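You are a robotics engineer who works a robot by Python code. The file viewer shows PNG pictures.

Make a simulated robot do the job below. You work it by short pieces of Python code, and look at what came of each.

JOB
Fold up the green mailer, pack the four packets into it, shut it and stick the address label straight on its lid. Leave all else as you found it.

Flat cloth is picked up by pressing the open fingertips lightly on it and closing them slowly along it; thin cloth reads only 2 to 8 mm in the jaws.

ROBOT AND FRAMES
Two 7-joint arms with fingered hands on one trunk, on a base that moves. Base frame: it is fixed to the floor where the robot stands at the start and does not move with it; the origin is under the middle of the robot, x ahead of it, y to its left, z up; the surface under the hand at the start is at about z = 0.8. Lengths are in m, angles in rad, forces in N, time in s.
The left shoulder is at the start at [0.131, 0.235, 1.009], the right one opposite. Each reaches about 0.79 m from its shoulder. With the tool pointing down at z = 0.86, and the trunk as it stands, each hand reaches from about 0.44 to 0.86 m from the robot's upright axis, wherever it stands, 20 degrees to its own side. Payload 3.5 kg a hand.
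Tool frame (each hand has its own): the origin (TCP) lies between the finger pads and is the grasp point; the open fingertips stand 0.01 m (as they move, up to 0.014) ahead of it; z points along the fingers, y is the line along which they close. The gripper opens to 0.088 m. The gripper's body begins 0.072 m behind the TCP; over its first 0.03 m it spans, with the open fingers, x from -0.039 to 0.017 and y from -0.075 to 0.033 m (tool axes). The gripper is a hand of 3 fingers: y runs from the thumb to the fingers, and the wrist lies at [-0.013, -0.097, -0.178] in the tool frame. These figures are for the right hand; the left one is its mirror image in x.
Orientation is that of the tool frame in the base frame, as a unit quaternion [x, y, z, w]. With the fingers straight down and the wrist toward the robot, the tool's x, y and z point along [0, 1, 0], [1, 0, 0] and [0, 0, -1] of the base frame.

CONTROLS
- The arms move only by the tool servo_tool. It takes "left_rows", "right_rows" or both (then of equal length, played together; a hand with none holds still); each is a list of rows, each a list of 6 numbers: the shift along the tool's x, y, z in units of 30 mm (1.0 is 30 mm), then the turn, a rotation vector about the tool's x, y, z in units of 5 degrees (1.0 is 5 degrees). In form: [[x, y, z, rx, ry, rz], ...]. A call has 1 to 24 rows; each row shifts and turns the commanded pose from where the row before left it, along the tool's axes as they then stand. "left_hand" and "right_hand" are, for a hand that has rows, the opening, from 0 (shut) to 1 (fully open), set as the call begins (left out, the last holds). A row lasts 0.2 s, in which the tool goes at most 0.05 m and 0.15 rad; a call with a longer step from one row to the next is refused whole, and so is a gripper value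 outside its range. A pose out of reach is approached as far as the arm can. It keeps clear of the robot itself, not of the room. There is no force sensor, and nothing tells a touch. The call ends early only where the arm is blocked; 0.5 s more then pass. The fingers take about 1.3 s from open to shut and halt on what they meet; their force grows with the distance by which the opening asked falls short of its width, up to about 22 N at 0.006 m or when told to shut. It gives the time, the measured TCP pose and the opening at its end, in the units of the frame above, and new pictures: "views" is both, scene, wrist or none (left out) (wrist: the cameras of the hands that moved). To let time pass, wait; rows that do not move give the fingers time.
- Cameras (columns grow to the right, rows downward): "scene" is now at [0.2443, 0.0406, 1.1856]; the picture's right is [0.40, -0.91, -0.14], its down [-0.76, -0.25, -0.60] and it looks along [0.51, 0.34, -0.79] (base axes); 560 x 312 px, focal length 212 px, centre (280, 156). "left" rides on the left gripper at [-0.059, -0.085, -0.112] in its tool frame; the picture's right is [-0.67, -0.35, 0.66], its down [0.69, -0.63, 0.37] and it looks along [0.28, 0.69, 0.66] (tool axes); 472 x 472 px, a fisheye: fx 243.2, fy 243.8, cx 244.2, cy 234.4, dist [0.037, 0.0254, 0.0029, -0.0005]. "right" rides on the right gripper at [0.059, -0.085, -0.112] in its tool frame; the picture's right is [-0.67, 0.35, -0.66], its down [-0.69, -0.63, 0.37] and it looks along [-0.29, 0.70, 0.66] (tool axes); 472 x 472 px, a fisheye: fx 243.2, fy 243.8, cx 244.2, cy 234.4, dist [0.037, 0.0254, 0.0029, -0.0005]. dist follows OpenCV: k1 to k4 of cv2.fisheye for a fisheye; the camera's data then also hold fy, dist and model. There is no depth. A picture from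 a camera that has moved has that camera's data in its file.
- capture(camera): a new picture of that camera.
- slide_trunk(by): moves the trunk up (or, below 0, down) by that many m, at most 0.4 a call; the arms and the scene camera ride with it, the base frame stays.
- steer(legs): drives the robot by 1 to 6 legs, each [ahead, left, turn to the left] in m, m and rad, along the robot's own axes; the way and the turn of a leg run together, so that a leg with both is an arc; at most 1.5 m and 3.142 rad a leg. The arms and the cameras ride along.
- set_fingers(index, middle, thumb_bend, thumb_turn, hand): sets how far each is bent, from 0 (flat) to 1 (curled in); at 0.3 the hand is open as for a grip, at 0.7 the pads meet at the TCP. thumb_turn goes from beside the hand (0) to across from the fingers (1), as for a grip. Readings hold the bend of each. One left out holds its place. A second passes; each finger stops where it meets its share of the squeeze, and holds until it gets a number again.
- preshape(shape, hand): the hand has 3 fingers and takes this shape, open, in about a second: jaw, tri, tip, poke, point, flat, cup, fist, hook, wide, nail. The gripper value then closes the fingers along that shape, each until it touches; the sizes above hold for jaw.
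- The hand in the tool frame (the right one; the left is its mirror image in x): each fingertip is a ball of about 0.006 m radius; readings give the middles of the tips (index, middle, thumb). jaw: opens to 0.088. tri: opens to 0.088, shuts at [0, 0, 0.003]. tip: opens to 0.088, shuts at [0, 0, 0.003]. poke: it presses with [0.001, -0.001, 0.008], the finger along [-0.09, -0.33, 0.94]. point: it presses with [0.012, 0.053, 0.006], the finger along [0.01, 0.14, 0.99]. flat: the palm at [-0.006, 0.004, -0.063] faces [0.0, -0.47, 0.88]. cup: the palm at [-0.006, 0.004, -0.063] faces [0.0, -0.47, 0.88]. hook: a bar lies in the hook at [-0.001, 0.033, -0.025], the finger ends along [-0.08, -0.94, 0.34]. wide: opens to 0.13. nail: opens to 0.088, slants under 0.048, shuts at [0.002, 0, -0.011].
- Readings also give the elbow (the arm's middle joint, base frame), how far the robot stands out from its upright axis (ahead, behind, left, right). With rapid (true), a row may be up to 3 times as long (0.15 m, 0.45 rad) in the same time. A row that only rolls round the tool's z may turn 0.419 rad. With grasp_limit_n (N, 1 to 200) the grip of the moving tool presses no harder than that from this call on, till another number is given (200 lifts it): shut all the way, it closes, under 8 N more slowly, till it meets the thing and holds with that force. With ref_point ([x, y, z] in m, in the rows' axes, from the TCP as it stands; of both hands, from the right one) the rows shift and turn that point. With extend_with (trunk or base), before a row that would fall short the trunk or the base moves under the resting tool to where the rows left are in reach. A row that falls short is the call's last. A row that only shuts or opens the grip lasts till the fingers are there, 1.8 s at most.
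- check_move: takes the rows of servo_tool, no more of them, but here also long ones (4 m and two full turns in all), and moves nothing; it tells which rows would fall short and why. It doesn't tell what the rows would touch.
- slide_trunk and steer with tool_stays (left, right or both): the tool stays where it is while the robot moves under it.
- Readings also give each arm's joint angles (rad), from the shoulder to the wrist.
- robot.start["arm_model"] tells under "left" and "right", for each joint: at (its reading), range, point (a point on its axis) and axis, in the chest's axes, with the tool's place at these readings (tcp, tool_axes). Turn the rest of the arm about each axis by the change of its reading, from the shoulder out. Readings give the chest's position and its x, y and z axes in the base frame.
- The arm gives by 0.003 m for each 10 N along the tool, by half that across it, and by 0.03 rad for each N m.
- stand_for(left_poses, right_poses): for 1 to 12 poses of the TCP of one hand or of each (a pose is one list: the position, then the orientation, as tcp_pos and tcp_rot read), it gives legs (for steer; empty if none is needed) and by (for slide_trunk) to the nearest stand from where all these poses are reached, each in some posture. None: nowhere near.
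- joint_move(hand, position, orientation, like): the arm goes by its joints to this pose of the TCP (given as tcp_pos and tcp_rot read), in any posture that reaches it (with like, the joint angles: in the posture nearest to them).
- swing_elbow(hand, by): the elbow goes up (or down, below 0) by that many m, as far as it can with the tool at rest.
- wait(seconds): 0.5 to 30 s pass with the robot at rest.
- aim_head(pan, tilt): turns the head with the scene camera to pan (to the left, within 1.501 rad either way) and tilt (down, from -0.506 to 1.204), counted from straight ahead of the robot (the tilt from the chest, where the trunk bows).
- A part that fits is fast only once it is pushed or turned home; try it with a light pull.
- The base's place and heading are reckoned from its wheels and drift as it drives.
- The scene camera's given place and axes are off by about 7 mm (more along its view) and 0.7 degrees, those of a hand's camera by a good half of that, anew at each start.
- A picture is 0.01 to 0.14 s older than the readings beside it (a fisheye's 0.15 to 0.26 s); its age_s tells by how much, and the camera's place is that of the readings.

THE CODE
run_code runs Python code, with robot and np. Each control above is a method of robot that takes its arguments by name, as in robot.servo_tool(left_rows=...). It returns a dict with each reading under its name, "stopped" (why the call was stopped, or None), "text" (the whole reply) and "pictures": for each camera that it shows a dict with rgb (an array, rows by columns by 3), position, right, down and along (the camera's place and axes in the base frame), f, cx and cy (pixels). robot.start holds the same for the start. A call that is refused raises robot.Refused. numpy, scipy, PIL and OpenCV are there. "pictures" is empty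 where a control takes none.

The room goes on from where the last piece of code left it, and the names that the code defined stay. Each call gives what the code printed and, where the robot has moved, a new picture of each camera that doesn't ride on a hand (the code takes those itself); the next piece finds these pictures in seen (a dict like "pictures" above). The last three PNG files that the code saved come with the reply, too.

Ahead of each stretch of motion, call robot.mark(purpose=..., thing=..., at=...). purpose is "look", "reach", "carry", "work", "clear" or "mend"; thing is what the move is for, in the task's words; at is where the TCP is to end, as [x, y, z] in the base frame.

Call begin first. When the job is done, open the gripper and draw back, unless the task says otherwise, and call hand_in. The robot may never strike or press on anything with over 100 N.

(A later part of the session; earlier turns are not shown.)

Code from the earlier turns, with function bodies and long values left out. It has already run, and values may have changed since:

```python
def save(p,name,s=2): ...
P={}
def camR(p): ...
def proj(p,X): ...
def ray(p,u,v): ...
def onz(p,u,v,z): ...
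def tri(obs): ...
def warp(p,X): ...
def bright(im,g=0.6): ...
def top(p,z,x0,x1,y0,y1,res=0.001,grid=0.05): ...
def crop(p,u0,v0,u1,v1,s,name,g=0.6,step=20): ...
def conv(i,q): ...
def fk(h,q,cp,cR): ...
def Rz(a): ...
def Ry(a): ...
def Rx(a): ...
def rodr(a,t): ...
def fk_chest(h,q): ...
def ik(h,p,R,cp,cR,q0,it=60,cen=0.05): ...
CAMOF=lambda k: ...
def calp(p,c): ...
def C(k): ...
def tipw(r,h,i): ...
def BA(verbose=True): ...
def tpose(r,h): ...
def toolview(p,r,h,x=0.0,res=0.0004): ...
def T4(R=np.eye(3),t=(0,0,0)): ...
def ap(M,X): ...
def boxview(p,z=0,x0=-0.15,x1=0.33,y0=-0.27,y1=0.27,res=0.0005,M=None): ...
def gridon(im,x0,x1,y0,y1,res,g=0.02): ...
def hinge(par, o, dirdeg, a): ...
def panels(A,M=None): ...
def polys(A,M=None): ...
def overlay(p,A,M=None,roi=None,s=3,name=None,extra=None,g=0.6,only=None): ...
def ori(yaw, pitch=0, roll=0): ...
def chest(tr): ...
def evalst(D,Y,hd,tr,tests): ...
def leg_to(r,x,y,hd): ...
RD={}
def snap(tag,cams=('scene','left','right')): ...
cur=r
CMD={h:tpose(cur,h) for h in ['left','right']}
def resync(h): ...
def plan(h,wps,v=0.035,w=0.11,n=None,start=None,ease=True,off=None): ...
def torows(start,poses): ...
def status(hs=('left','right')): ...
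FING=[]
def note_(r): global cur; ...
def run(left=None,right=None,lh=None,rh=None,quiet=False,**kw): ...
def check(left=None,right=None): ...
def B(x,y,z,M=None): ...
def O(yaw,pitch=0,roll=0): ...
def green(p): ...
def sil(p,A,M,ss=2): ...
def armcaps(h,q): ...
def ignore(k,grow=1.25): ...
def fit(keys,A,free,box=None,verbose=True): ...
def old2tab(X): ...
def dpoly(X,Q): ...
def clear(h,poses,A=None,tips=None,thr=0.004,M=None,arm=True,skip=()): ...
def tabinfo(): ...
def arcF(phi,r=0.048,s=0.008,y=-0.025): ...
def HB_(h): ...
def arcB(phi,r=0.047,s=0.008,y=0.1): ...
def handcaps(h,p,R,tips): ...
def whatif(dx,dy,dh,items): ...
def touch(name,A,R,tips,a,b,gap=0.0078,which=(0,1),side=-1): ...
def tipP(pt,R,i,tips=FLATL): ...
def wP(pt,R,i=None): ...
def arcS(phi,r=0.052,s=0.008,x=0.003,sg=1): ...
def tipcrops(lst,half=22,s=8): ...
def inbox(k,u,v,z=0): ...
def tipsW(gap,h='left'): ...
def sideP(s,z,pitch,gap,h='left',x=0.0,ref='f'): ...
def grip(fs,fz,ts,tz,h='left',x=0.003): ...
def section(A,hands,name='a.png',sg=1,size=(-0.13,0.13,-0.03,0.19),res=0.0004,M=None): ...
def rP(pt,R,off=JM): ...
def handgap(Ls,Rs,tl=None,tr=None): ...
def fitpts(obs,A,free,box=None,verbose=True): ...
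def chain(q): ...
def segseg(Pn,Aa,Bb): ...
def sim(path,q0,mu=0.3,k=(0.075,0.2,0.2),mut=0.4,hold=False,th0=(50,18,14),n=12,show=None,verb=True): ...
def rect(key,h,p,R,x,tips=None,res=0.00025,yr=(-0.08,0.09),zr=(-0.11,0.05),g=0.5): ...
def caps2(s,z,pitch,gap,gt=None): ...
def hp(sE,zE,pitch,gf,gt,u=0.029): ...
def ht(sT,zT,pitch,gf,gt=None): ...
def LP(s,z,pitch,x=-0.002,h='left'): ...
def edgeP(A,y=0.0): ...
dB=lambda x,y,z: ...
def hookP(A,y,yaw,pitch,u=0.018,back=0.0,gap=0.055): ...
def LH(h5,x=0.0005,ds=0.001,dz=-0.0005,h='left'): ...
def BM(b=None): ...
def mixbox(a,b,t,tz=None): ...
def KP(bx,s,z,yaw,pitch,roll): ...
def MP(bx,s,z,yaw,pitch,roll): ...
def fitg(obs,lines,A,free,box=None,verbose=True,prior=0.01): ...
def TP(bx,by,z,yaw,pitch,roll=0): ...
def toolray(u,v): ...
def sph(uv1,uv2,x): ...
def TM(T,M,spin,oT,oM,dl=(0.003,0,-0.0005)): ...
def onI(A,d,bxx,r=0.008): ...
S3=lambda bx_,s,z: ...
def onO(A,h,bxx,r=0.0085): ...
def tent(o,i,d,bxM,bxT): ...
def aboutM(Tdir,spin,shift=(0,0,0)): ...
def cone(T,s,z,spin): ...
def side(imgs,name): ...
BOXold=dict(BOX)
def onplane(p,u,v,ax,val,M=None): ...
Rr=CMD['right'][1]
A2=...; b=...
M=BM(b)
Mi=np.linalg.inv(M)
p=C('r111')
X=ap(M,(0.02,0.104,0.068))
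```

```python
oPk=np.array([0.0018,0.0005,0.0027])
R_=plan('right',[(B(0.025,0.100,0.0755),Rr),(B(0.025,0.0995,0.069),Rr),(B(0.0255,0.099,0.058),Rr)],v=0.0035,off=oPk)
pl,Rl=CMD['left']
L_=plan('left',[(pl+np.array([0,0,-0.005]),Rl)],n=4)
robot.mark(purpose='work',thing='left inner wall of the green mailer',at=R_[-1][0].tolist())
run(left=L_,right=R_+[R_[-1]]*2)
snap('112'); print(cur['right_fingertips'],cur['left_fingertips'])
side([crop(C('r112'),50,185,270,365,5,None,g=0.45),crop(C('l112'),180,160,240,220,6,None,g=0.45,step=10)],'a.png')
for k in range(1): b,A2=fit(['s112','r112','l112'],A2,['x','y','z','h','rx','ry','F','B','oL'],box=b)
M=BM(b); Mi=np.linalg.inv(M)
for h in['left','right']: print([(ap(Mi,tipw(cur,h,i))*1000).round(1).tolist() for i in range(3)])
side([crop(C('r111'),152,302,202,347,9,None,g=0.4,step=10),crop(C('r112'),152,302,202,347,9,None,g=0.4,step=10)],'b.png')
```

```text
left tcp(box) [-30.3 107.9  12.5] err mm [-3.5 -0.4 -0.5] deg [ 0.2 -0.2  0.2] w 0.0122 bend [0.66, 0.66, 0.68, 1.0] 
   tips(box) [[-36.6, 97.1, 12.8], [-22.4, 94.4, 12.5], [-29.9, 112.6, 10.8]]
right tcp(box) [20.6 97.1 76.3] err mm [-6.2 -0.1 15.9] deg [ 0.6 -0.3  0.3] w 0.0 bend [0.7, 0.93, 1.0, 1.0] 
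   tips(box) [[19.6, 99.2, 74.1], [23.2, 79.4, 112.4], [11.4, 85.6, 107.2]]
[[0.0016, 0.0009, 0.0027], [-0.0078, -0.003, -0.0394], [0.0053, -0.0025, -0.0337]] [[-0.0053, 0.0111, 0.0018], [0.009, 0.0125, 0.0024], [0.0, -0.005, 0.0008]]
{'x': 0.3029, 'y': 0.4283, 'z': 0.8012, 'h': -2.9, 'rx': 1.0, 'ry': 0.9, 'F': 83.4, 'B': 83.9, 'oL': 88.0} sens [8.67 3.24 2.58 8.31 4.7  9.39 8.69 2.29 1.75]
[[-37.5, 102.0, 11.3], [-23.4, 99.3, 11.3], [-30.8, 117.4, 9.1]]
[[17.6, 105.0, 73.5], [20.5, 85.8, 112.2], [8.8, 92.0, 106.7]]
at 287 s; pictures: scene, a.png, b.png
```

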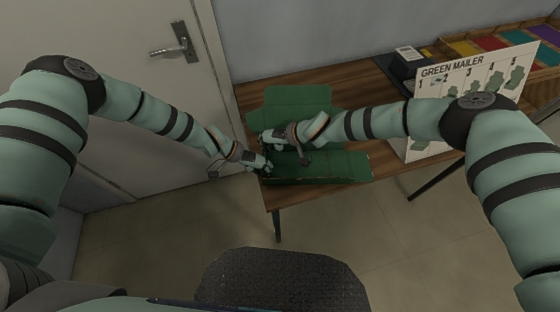

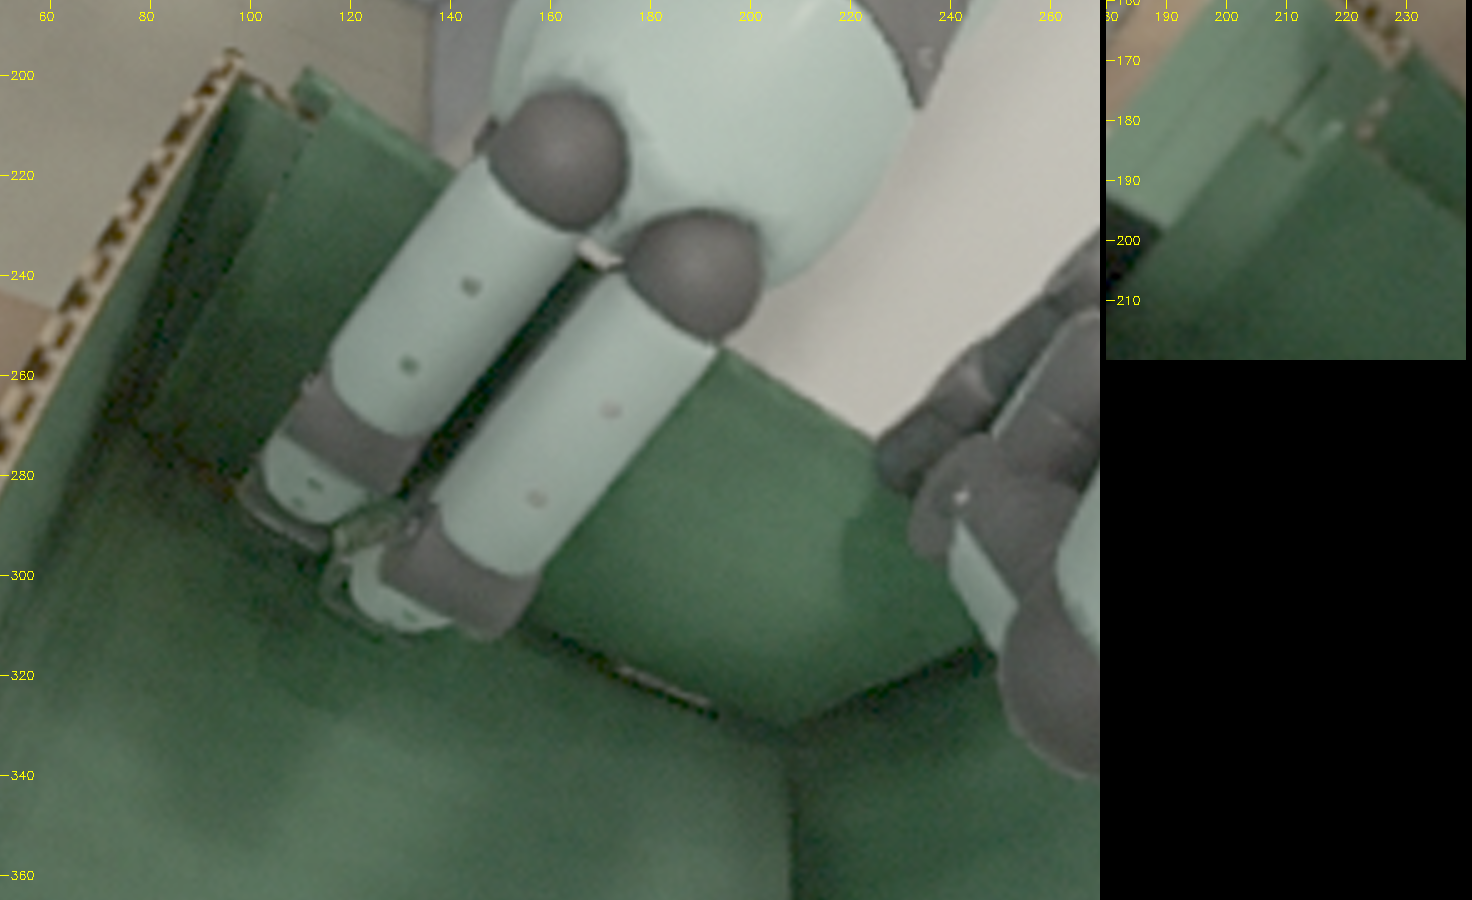

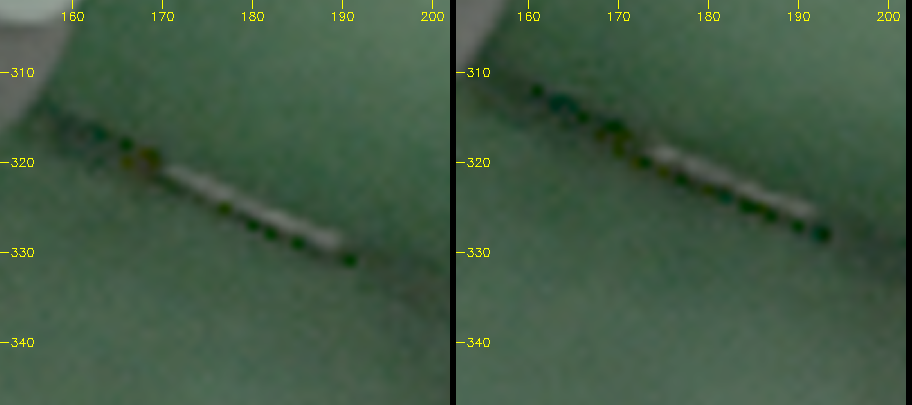

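```python
b,A2=fit(['s112','r112','l112'],A2,['B','lid','flap'],box=b)
BOX=dict(b); BOX.update(z=0.802,rx=0,ry=0); A=dict(A2); A.update(B=83,lid=-7)
F_,_=panels(A2,BM(b)); Mi=np.linalg.inv(BM())
print('flap top',(ap(Mi,ap(F_['flap'],[(0.06,0.07,0),(0.06,0.0,0),(0,0.07,0)]))*1000).round(1))
status()
oPk=np.array([0.0016,0.0,0.0025])
for yaw,pit in [(70,19),(60,12),(80,12),(45,15)]:
    R1=O(yaw,pit)
    R_=plan('right',[(B(0.023,0.103,0.085),Rr),(B(0.022,0.085,0.15),R1),(B(0.045,0.06,0.245),R1),(B(0.095,0.055,0.27),R1),(B(0.128,0.055,0.258),R1),(B(0.129,0.055,0.238),R1)],off=oPk)
    print(yaw,pit); clear('right',R_,A)
```

```text
{'B': 86.5, 'lid': -15.4, 'flap': 16.9} sens [2.27 1.59 0.7 ]
flap top [[115.   65.9 241.5]
 [114.9  -4.1 240.4]
 [111.9  66.9 181.6]]
left tcp(box) [-31.1 112.5  12.5] err mm [-3.5 -0.4 -0.5] deg [ 0.2 -0.2  0.2] w 0.0122 bend [0.66, 0.66, 0.68, 1.0] 
   tips(box) [[-37.3, 101.8, 12.8], [-23.2, 99.1, 12.5], [-30.6, 117.3, 10.8]]
right tcp(box) [ 19.9 101.6  76.3] err mm [-6.2 -0.  15.9] deg [ 0.6 -0.3  0.3] w 0.0 bend [0.7, 0.93, 1.0, 1.0] 
   tips(box) [[18.9, 103.8, 74.1], [22.4, 83.9, 112.4], [10.6, 90.2, 107.2]]
70 19
right n 11 joint margin 0.56 ikerr 0.0000 {'sL/tip0': (np.float64(-1.6), 0), 'iL/tip0': (np.float64(-1.6), 0)}
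60 12
right n 11 joint margin 0.30 ikerr 0.0000 {'sL/tip0': (np.float64(-0.9), 0), 'iL/tip0': (np.float64(-0.9), 0)}
80 12
right n 11 joint margin 0.51 ikerr 0.0000 {'sL/tip0': (np.float64(-1.6), 0), 'iL/tip0': (np.float64(-1.6), 0)}
45 15
right n 13 joint margin 0.22 ikerr 0.0000 {'sL/tip0': (np.float64(0.4), 0), 'iL/tip0': (np.float64(0.4), 0)}
at 287 s; pictures: none, as the robot has not moved
```

```python
R1=O(75,13)
R_=plan('right',[(B(0.023,0.103,0.085),Rr),(B(0.022,0.088,0.15),R1),(B(0.045,0.065,0.24),R1),(B(0.09,0.055,0.272),R1),(B(0.125,0.055,0.268),R1)],off=oPk)
clear('right',R_[1:],A); print(handgap([CMD['left']]*len(R_),R_,cur['left_fingertips'],cur['right_fingertips']))
robot.mark(purpose='reach',thing='lid of the green mailer (to set the back wall upright)',at=R_[-1][0].tolist())
run(right=R_); status(['left'])
snap('113')
b,A2=fit(['s113','r113','l113'],A2,['x','y','z','h','rx','ry','F','B','lid','flap'],box=b)
F_,_=panels(A2,BM(b)); Mi=np.linalg.inv(BM())
print('flap top',(ap(Mi,ap(F_['flap'],[(0.06,0.055,0),(0,0.055,0)]))*1000).round(1))
side([overlay(C('r113'),A2,M=BM(b),roi=(0,100,400,472),s=2,g=0.5),overlay(C('s113'),A2,M=BM(b),roi=(220,50,400,210),s=4)],'a.png')
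```

```text
right n 9 joint margin 0.49 ikerr 0.0000 {}
hand gap (np.float64(0.023), 0, 'palm', 'tip0')
None
right tcp(box) [122.6  54.3 272.9] err mm [-3.8  0.2  2.5] deg [ 0.4 -0.   0.3] w 0.0 bend [0.71, 0.93, 1.0, 1.0] 
   tips(box) [[121.5, 55.4, 270.0], [127.2, 40.7, 310.5], [114.9, 45.7, 305.1]]
left tcp(box) [-28.4 112.8  14.2] err mm [-0.9 -0.2  1.2] deg [0.1 0.2 0.1] w 0.0109 bend [0.67, 0.66, 0.68, 1.0] 
   tips(box) [[-36.5, 101.6, 14.5], [-20.3, 99.3, 13.9], [-28.0, 117.5, 12.5]]
{'x': 0.2925, 'y': 0.4247, 'z': 0.8, 'h': -10.1, 'rx': 0.4, 'ry': 0.1, 'F': 74.5, 'B': 84.5, 'lid': -10.8, 'flap': 3.5} sens [ 7.54  3.64  4.44  9.85  6.85 14.87  2.8  15.29 11.9   4.96]
flap top [[114.9  33.7 241.4]
 [101.7  35.8 182.9]]
at 289 s; pictures: scene, a.png
```

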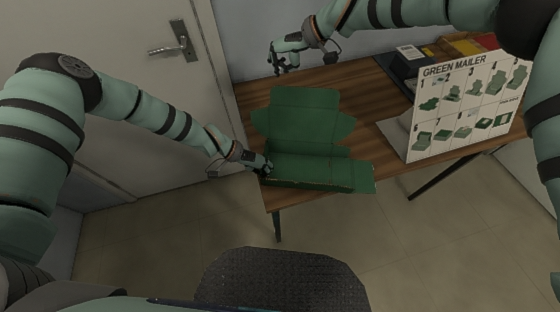

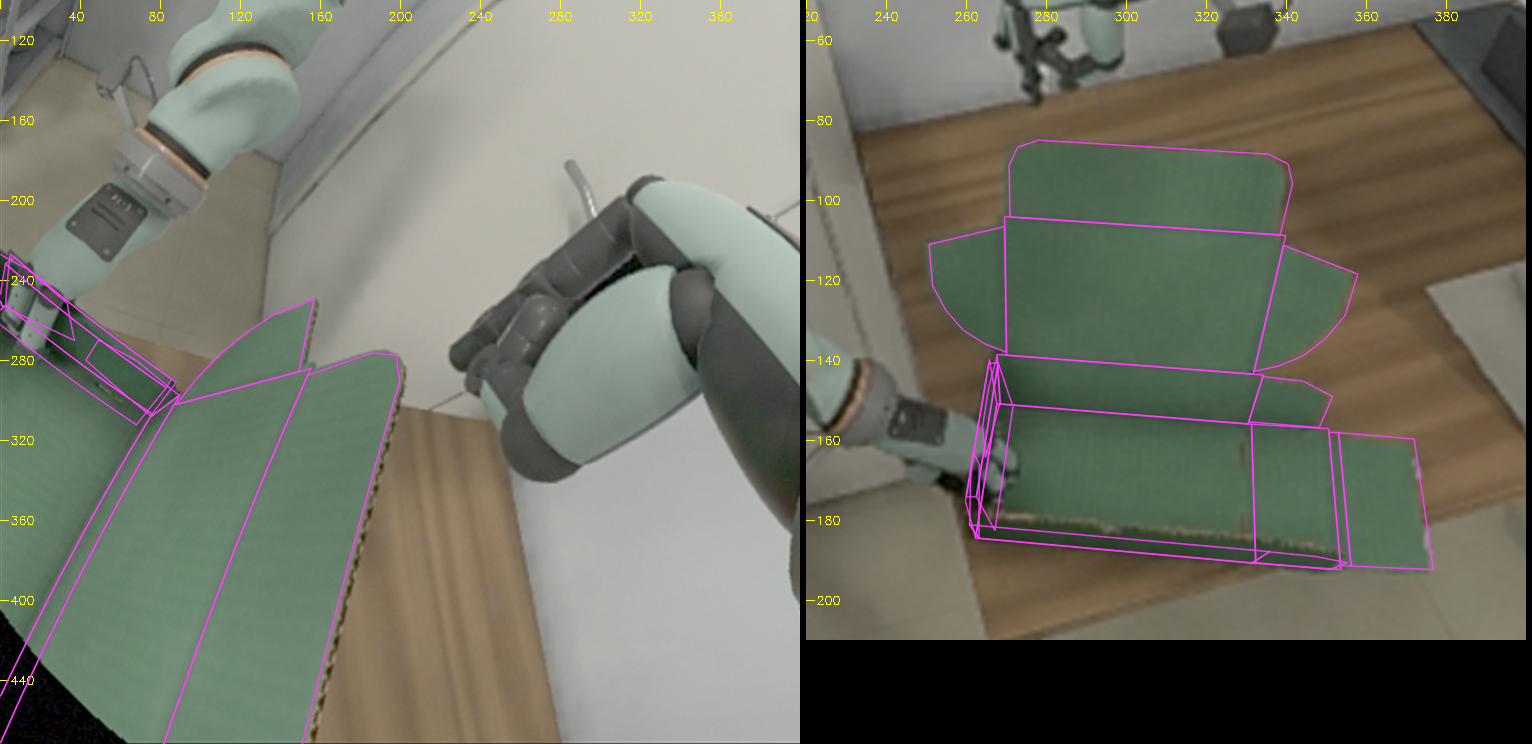

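```python
A2['F']=83; BOX=dict(b); BOX.update(z=0.802,rx=0,ry=0); A=dict(A2)
F_,_=panels(A2,BM(b)); Mi=np.linalg.inv(BM())
e=ap(Mi,ap(F_['flap'],(0.06,0.06,0))); print(e); status()
R1=CMD['right'][1]
R_=plan('right',[(B(e[0]+0.017,0.062,0.255),R1),(B(e[0]+0.014,0.06,0.237),R1),(B(e[0]-0.015,0.06,0.239),R1),(B(0.068,0.06,0.242),R1)],v=0.012,off=oPk)
robot.mark(purpose='work',thing='back wall of the green mailer',at=R_[-1][0].tolist())
run(right=R_); status(['left'])
snap('114')
A2.update(B=91,lid=-4,flap=6)
b,A2=fit(['s114','r114','l114'],A2,['x','y','z','h','rx','ry','B','lid','flap'],box=b)
side([overlay(C('r114'),A2,M=BM(b),roi=(0,100,400,472),s=2,g=0.5),overlay(C('s114'),A2,M=BM(b),roi=(220,50,400,210),s=4)],'a.png')
```

```text
[0.11943658 0.05813851 0.24146922]
left tcp(box) [-32.6 113.7  14.2] err mm [-0.8 -0.3  1.2] deg [0.1 0.2 0.1] w 0.0109 bend [0.67, 0.66, 0.68, 1.0] 
   tips(box) [[-39.3, 101.6, 14.5], [-22.9, 101.4, 13.9], [-32.8, 118.5, 12.5]]
right tcp(box) [124.5  74.5 272.9] err mm [-3.8 -0.2  2.5] deg [0.4 0.  0.3] w 0.0 bend [0.71, 0.93, 1.0, 1.0] 
   tips(box) [[123.3, 75.4, 270.0], [130.7, 61.6, 310.5], [118.0, 65.1, 305.1]]
right tcp(box) [ 67.6  59.1 244.5] err mm [-1.9 -0.1  0.1] deg [ 0.2 -0.2  0.3] w 0.0 bend [0.71, 0.93, 1.0, 1.0] 
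   tips(box) [[66.4, 60.1, 241.6], [73.7, 46.2, 282.2], [60.9, 49.7, 276.7]]
left tcp(box) [-33.  113.5  14.3] err mm [-1.2 -0.6  1.3] deg [0.1 0.2 0. ] w 0.0113 bend [0.67, 0.66, 0.68, 1.0] 
   tips(box) [[-36.3, 102.2, 14.8], [-23.3, 101.1, 14.0], [-30.8, 118.7, 12.0]]
{'x': 0.2937, 'y': 0.4252, 'z': 0.8023, 'h': -9.4, 'rx': 0.6, 'ry': -3.5, 'B': 86.8, 'lid': -0.5, 'flap': 8.6} sens [ 7.93  3.46  5.62  8.97  6.52 16.57 17.78 14.64  6.8 ]
at 292 s; pictures: scene, a.png
```

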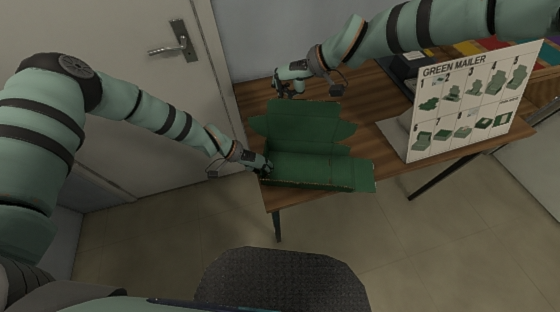

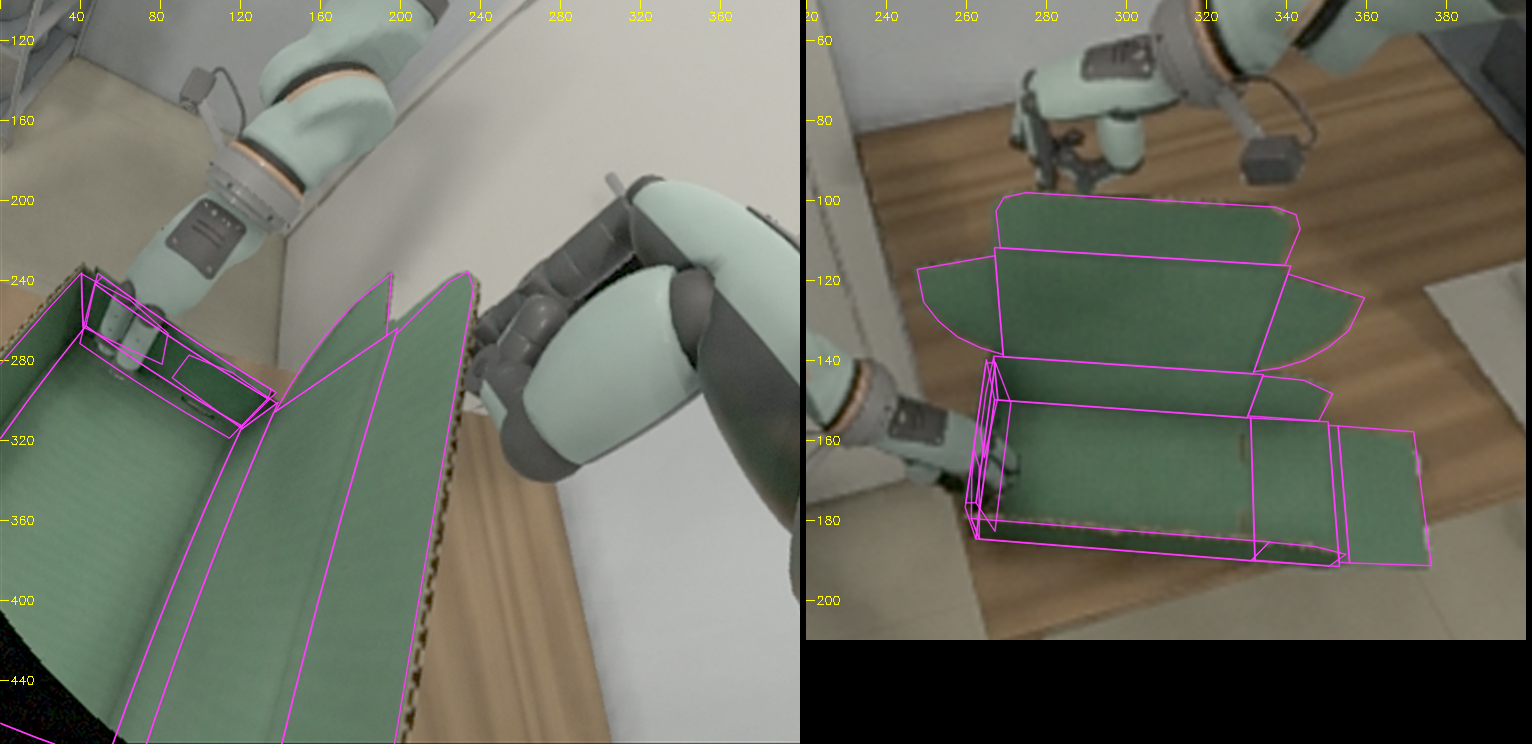

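```python
side([crop(C('r113'),40,260,120,340,9,None,g=0.4,step=10),crop(C('r114'),80,260,160,340,9,None,g=0.4,step=10)],'a.png')
side([crop(C('l113'),80,120,330,380,3,None,g=0.45),crop(C('l114'),80,120,330,380,3,None,g=0.45)],'b.png')
side([crop(C('s113'),310,130,385,200,10,None,g=0.45,step=10),crop(C('s114'),310,130,385,200,10,None,g=0.45,step=10)],'c.png')
```

```text
at 292 s; pictures: a.png, b.png, c.png
```

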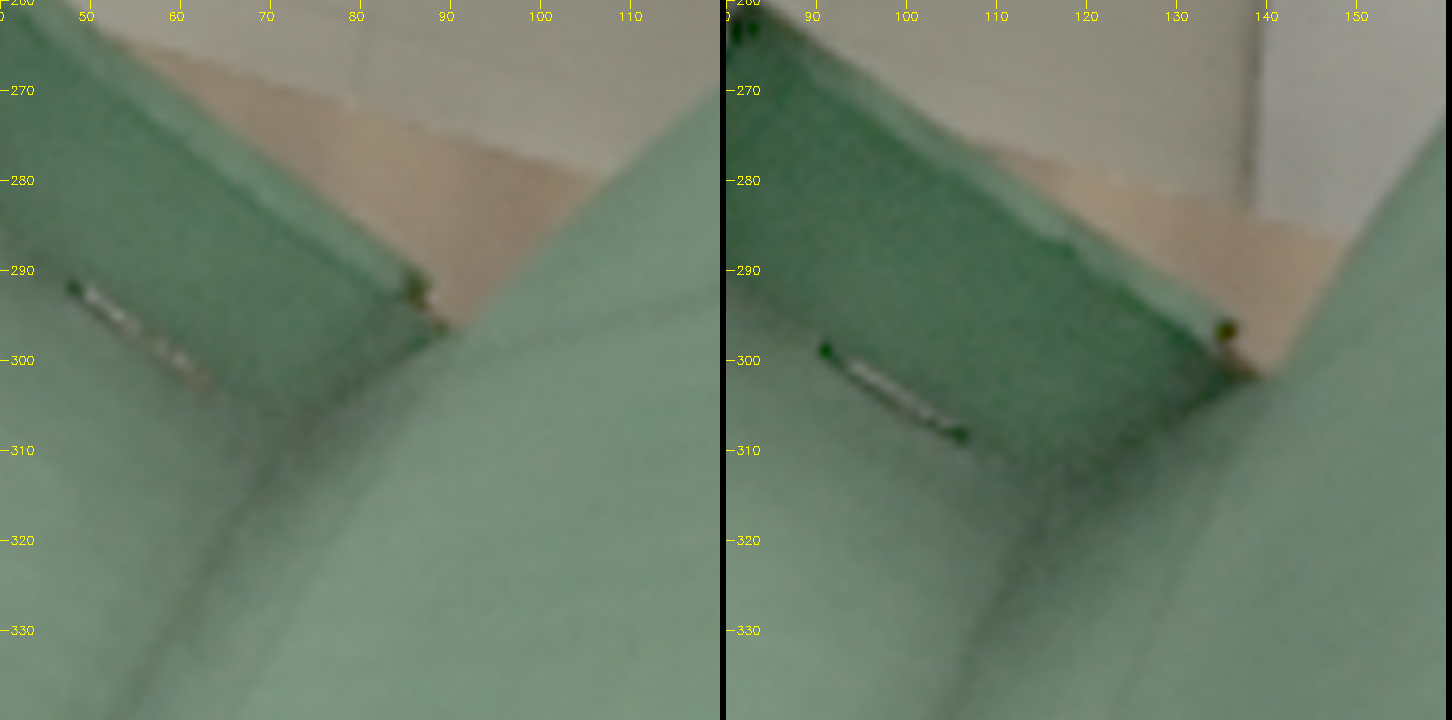

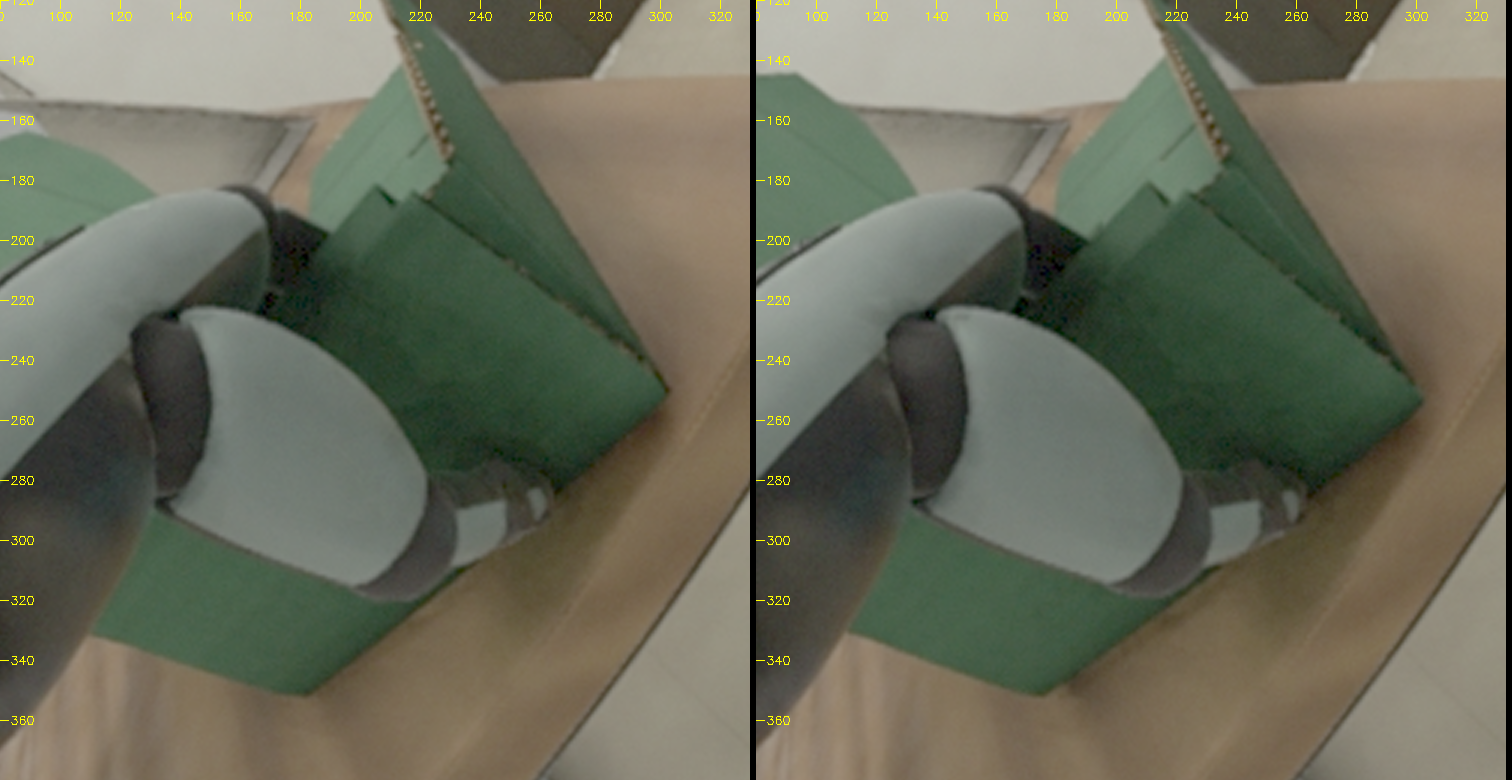

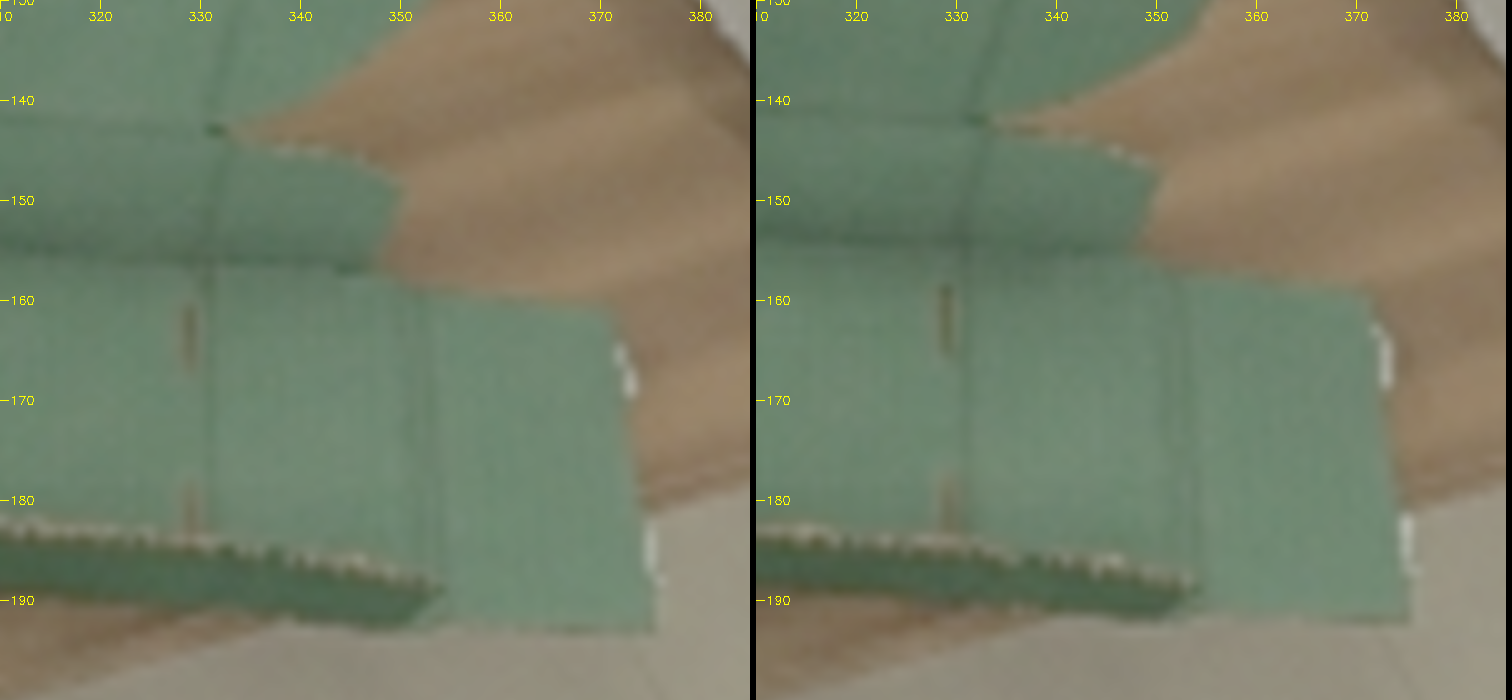

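```python
robot.mark(purpose='work',thing='back wall of the green mailer',at=B(0.058,0.06,0.243).tolist())
run(left=[CMD['left']]*3,lh=0.0,grasp_limit_n=7)
R_=plan('right',[(B(0.056,0.06,0.241),R1)],v=0.005,off=oPk)
run(right=R_); status(['left'])
snap('115')
b,A2=fit(['s115','r115','l115'],A2,['x','y','z','h','rx','ry','B','lid','flap'],box=b)
side([crop(C('r115'),85,260,165,340,8,None,g=0.4,step=10),crop(C('l115'),80,120,330,380,2.5,None,g=0.45)],'a.png')
```

```text
left tcp(box) [-32.8 113.3  14.7] err mm [-1.  -0.7  1.7] deg [0.1 0.2 0. ] w 0.0121 bend [0.65, 0.64, 0.67, 1.0] 
   tips(box) [[-37.5, 100.4, 13.5], [-22.4, 100.5, 14.5], [-32.0, 118.7, 11.8]]
right tcp(box) [ 56.   58.9 244.5] err mm [-1.5 -0.4  1.1] deg [ 0.2 -0.2  0.3] w 0.0 bend [0.71, 0.93, 1.0, 1.0] 
   tips(box) [[53.7, 59.9, 242.4], [62.0, 46.0, 282.2], [49.3, 49.5, 276.7]]
left tcp(box) [-32.7 113.3  14.7] err mm [-0.9 -0.7  1.7] deg [0.1 0.2 0. ] w 0.0119 bend [0.65, 0.64, 0.67, 1.0] 
   tips(box) [[-38.2, 100.0, 14.5], [-22.3, 100.5, 14.5], [-31.8, 120.2, 10.9]]
{'x': 0.2928, 'y': 0.4258, 'z': 0.8021, 'h': -9.4, 'rx': 0.7, 'ry': -3.4, 'B': 86.8, 'lid': 3.0, 'flap': 9.1} sens [ 7.67  3.51  5.61  8.85  6.88 17.03 17.99 15.2   7.12]
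at 294 s; pictures: scene, a.png
```

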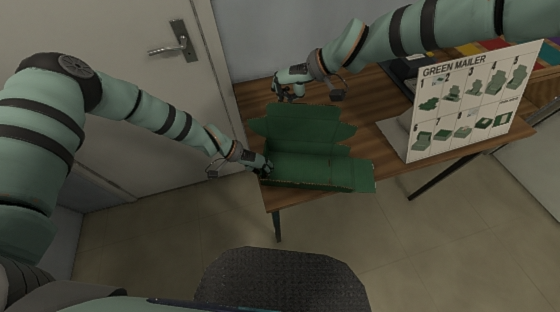

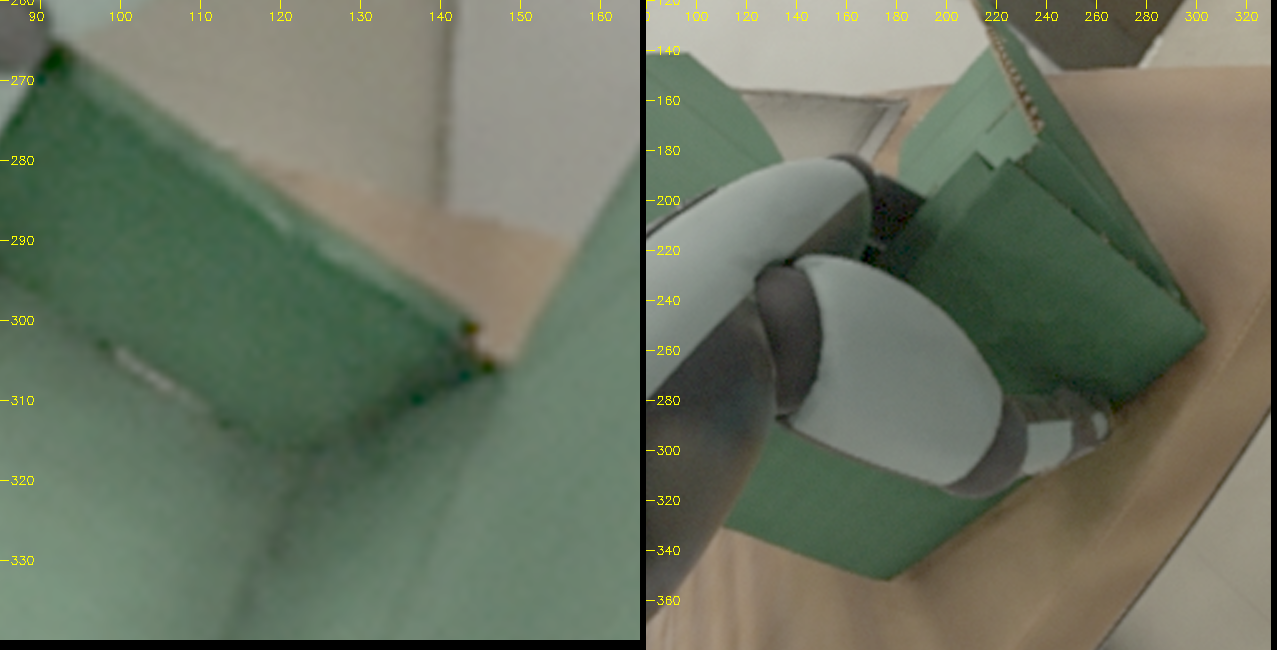

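```python
R_=plan('right',[(B(0.032,0.06,0.240),R1),(B(0.008,0.06,0.236),R1)],v=0.012,off=oPk)
robot.mark(purpose='work',thing='back wall of the green mailer',at=R_[-1][0].tolist())
print(handgap([CMD['left']]*len(R_),R_,cur['left_fingertips'],cur['right_fingertips']))
run(right=R_); status(['left'])
snap('116')
A2.update(B=90,lid=11,flap=11)
for k in range(2): b,A2=fit(['s116','r116','l116'],A2,['x','y','z','h','rx','ry','B','lid','flap'],box=b)
side([overlay(C('r116'),A2,M=BM(b),roi=(60,200,260,400),s=4,g=0.45),crop(C('l116'),80,120,330,380,2.5,None,g=0.45)],'a.png')
```

```text
hand gap (np.float64(0.135), 5, 'wrist', 'tip0')
None
right tcp(box) [  6.9  57.3 241.2] err mm [-2.6 -2.   2.8] deg [ 0.4 -0.2  0.3] w 0.0 bend [0.68, 0.93, 1.0, 1.0] 
   tips(box) [[6.2, 60.8, 238.8], [13.0, 44.3, 278.9], [0.2, 47.8, 273.4]]
left tcp(box) [-35.1 113.8  14.3] err mm [-3.4 -0.2  1.3] deg [-0.1  0.1  0. ] w 0.012 bend [0.65, 0.64, 0.66, 1.0] 
   tips(box) [[-41.3, 101.0, 14.0], [-24.7, 101.0, 14.1], [-34.2, 120.7, 10.5]]
{'x': 0.2927, 'y': 0.4257, 'z': 0.8041, 'h': -9.6, 'rx': 0.2, 'ry': -6.7, 'B': 86.9, 'lid': 12.2, 'flap': 15.5} sens [ 8.06  3.25  5.17  8.3   6.33 17.82 18.66 15.81  7.67]
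{'x': 0.2926, 'y': 0.4257, 'z': 0.8039, 'h': -9.7, 'rx': 0.1, 'ry': -6.6, 'B': 85.9, 'lid': 14.2, 'flap': 13.6} sens [ 8.01  3.22  5.32  8.32  6.26 17.8  18.59 15.8   7.6 ]
at 296 s; pictures: scene, a.png
```

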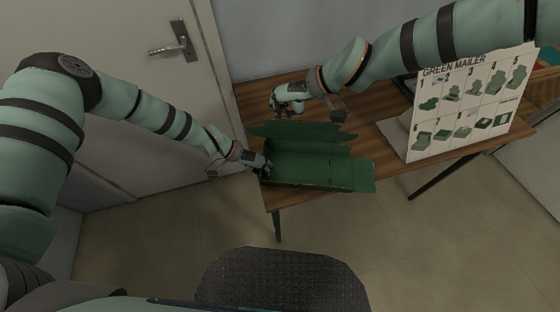

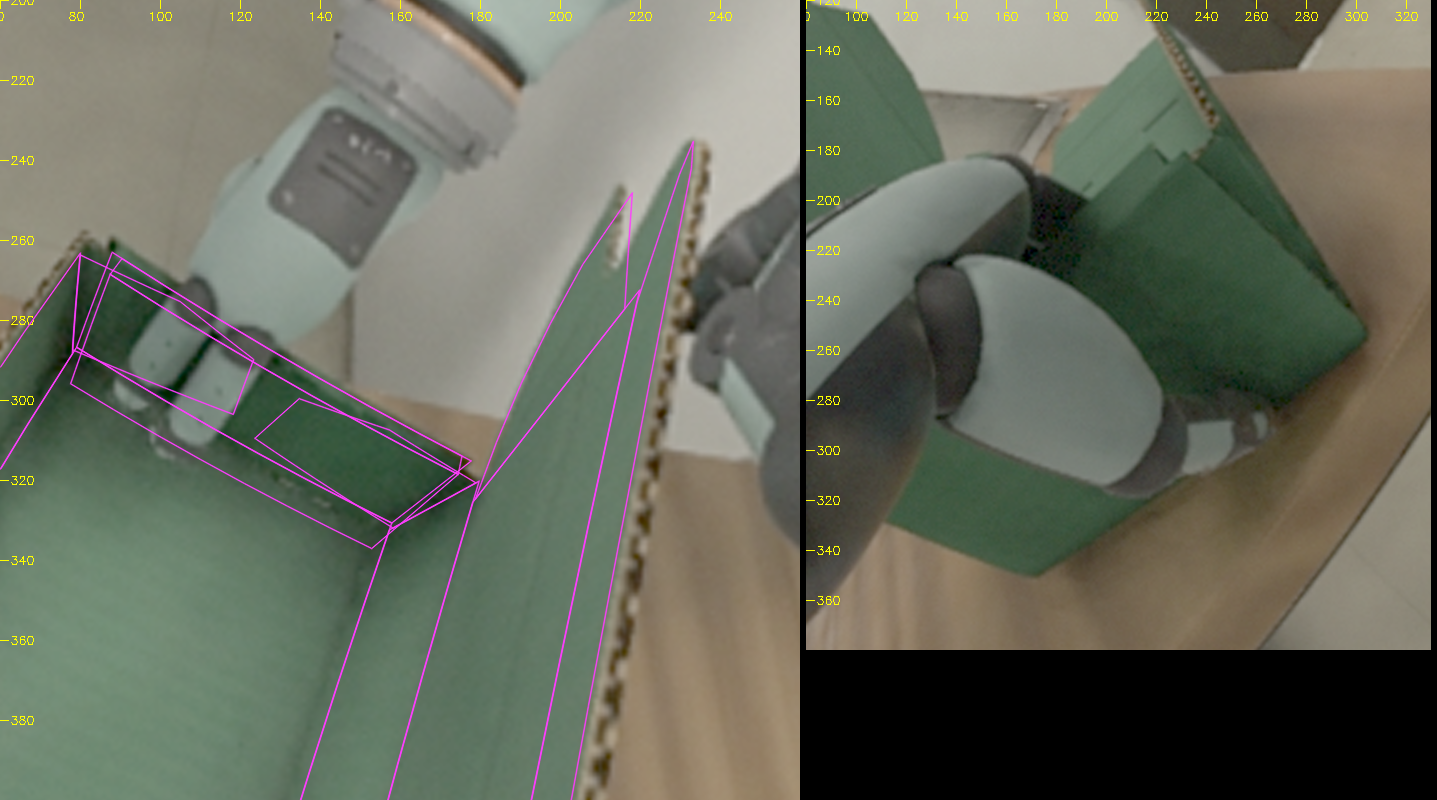

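```python
side([crop(C('r116'),125,280,205,360,9,None,g=0.35,step=10),crop(C('s116'),310,125,385,200,9.6,None,g=0.4,step=10)],'a.png')
for f in FING[-12:]:
    if f[0]=='left': print(f[2],f[3])
print(sorted(k for k in P if k[0]=='s')[-40:])
side([crop(C('s%d'%k),220,70,400,210,2.6,None,g=0.5) for k in (93,95,96)],'b.png')
```

```text
[0.66, 0.66, 0.68, 1.0] [[-0.0053, 0.0111, 0.0018], [0.009, 0.0125, 0.0024], [0.0, -0.005, 0.0008]]
[0.67, 0.66, 0.68, 1.0] [[-0.0071, 0.0117, 0.002], [0.0092, 0.0124, 0.0027], [0.0, -0.005, 0.0008]]
[0.67, 0.66, 0.68, 1.0] [[-0.0037, 0.011, 0.0016], [0.0092, 0.0124, 0.0027], [0.0023, -0.0055, 0.0013]]
[0.65, 0.64, 0.67, 1.0] [[-0.0051, 0.0122, 0.0036], [0.01, 0.0129, 0.0027], [0.001, -0.0058, 0.0018]]
[0.65, 0.64, 0.67, 1.0] [[-0.0059, 0.0128, 0.0027], [0.01, 0.0129, 0.0027], [0.0012, -0.0075, 0.0024]]
[0.65, 0.64, 0.66, 1.0] [[-0.0066, 0.0123, 0.0027], [0.01, 0.0129, 0.0027], [0.0012, -0.0075, 0.0024]]
['s62', 's63', 's64', 's65', 's66', 's67', 's68', 's69', 's70', 's71', 's72', 's73', 's74', 's75', 's76', 's77', 's78', 's79', 's8', 's80', 's81', 's82', 's83', 's84', 's85', 's86', 's87', 's88', 's89', 's9', 's90', 's91', 's92', 's93', 's94', 's95', 's96', 's97', 's98', 's99']
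at 296 s; pictures: a.png, b.png
```

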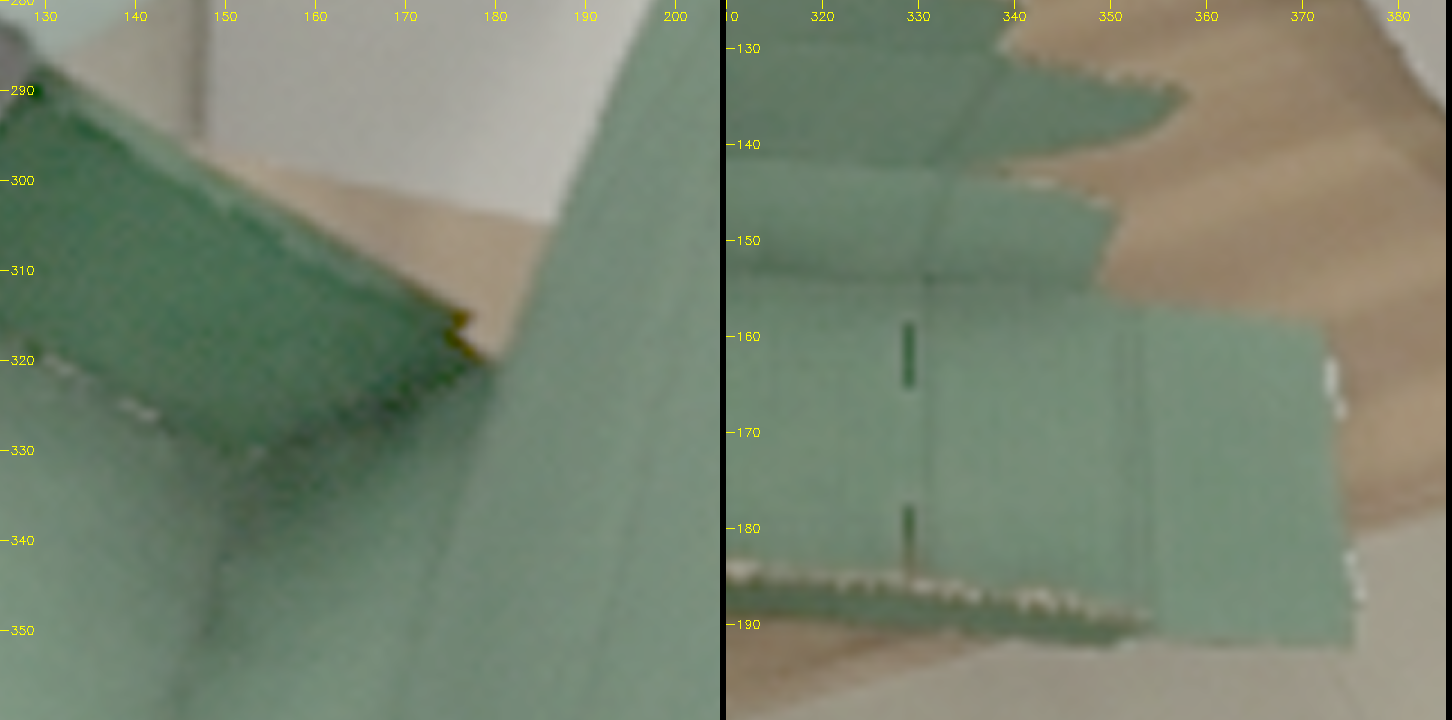

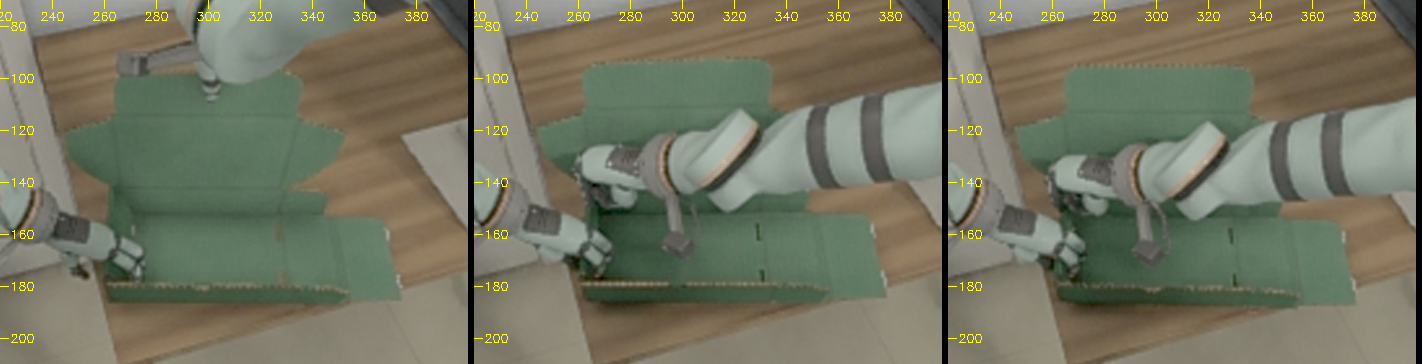

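```python
for k in ['s88','s90','s92','s93','s94']:
    r=RD[k]; p,R=tpose(r,'right'); Mo=BM(BOXold)
    print(k,r['t'],r['right_shape'],(ap(np.linalg.inv(Mo),p)*1000).round(1),(Rz(-BOXold['h'])@R).round(2).tolist(),r['right_gripper_width'],r['right_joint angles'])
BOX=dict(b); BOX.update(z=0.802,rx=0,ry=0)
for yaw,pit in [(0,10),(0,20),(0,30),(10,20),(20,20),(0,40)]:
    R2=O(yaw,pit)
    R_=plan('right',[(B(0.06,0.05,0.245),R1),(B(0.07,0.04,0.285),R1),(B(0.07,0.03,0.28),R2),(B(0.075,0.03,0.225),R2),(B(0.10,0.03,0.22),R2)],off=oPk)
    print(yaw,pit,end=' '); clear('right',R_,None)
```

```text
s88 238.2 jaw [ 69.4  -2.2 225.1] [[0.07, 1.0, 0.06], [1.0, -0.07, -0.0], [0.0, 0.06, -1.0]] 0.0004 [2.093, 0.539, -2.068, 1.763, 1.389, -1.014, 2.18]
s90 241.4 jaw [ 67.1  -2.4 224.8] [[0.07, 1.0, 0.06], [1.0, -0.07, -0.0], [0.0, 0.06, -1.0]] 0.0004 [2.087, 0.536, -2.066, 1.752, 1.391, -1.009, 2.173]
s92 243.6 jaw [ 67.8  -3.  225.6] [[0.07, 1.0, 0.06], [1.0, -0.07, -0.0], [0.0, 0.06, -1.0]] 0.0004 [2.089, 0.536, -2.066, 1.758, 1.391, -1.012, 2.176]
s93 246.7 jaw [ 67.8  -4.3 225. ] [[0.07, 1.0, 0.06], [1.0, -0.07, -0.0], [0.0, 0.06, -1.0]] 0.0004 [2.089, 0.538, -2.068, 1.759, 1.389, -1.012, 2.178]
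s94 251.5 jaw [ 68.6  -2.6 224.8] [[0.07, 1.0, 0.06], [1.0, -0.07, 0.0], [0.0, 0.06, -1.0]] 0.0004 [2.093, 0.539, -2.068, 1.763, 1.389, -1.014, 2.182]
0 10 right n 20 joint margin 0.26 ikerr 0.0000 {}
0 20 right n 20 joint margin 0.37 ikerr 0.0000 {}
0 30 right n 20 joint margin 0.45 ikerr 0.0000 {}
10 20 right n 18 joint margin 0.38 ikerr 0.0000 {}
20 20 right n 17 joint margin 0.40 ikerr 0.0000 {}
0 40 right n 21 joint margin 0.46 ikerr 0.0000 {}
at 296 s; pictures: none, as the robot has not moved
```

```python
R2=O(0,8)
R_=plan('right',[(B(0.045,0.057,0.243),R1),(B(0.072,0.05,0.252),R1),(B(0.074,0.04,0.288),O(55,12))],off=oPk,v=0.025)
robot.mark(purpose='mend',thing='lid of the green mailer (to set the back wall upright)',at=B(0.07,0.03,0.28).tolist())
run(right=R_,quiet=True)
note_(robot.preshape(shape='jaw',hand='right'))
R_=plan('right',[(B(0.068,0.03,0.28),R2)],w=0.14)
run(right=R_,rh=0.7); status(['left'])
snap('117')
A2.update(B=86,lid=0,flap=8); b.update(ry=0,z=0.802)
for k in range(2): b,A2=fit(['s117','r117','l117'],A2,['x','y','z','h','rx','ry','B','lid','flap'],box=b)
F_,_=panels(A2,BM(b)); Mi=np.linalg.inv(BM())
print('flap top',(ap(Mi,ap(F_['flap'],[(0.06,0.03,0),(0.035,0.03,0),(0,0.03,0)]))*1000).round(1))
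side([overlay(C('r117'),A2,M=BM(b),roi=(0,100,400,472),s=2,g=0.5),overlay(C('s117'),A2,M=BM(b),roi=(220,50,400,210),s=4)],'a.png')
```

```text
right tcp(box) [ 64.4  29.5 279.5] err mm [-3.6 -0.5 -0.5] deg [ 0.2 -0.3  0.4] w 0.0613 bend [0.42, 0.42, 0.43, 0.99] 
   tips(box) [[102.3, 34.6, 281.0], [100.0, 20.6, 282.0], [28.2, 29.3, 271.9]]
left tcp(box) [-33.4 112.9  12.5] err mm [-2.4 -0.4 -0.5] deg [-0.1  0.1  0.1] w 0.0094 bend [0.66, 0.65, 0.69, 1.0] 
   tips(box) [[-37.8, 100.8, 12.1], [-23.9, 98.9, 12.6], [-32.4, 119.9, 8.7]]
{'x': 0.2914, 'y': 0.4296, 'z': 0.8005, 'h': -10.4, 'rx': 1.1, 'ry': -0.4, 'B': 85.0, 'lid': -2.2, 'flap': 6.7} sens [ 5.98  4.15  3.69 10.2   8.82 10.33 10.56  7.76  2.44]
{'x': 0.2916, 'y': 0.4294, 'z': 0.8004, 'h': -10.4, 'rx': 1.0, 'ry': -0.5, 'B': 85.1, 'lid': -2.6, 'flap': 7.0} sens [ 6.06  3.97  3.72 10.26  8.72 10.34 10.49  7.77  2.46]
flap top [[ 83.   28.  248.3]
 [ 83.1  28.4 223.3]
 [ 83.1  29.  188.4]]
at 301 s; pictures: scene, a.png
```

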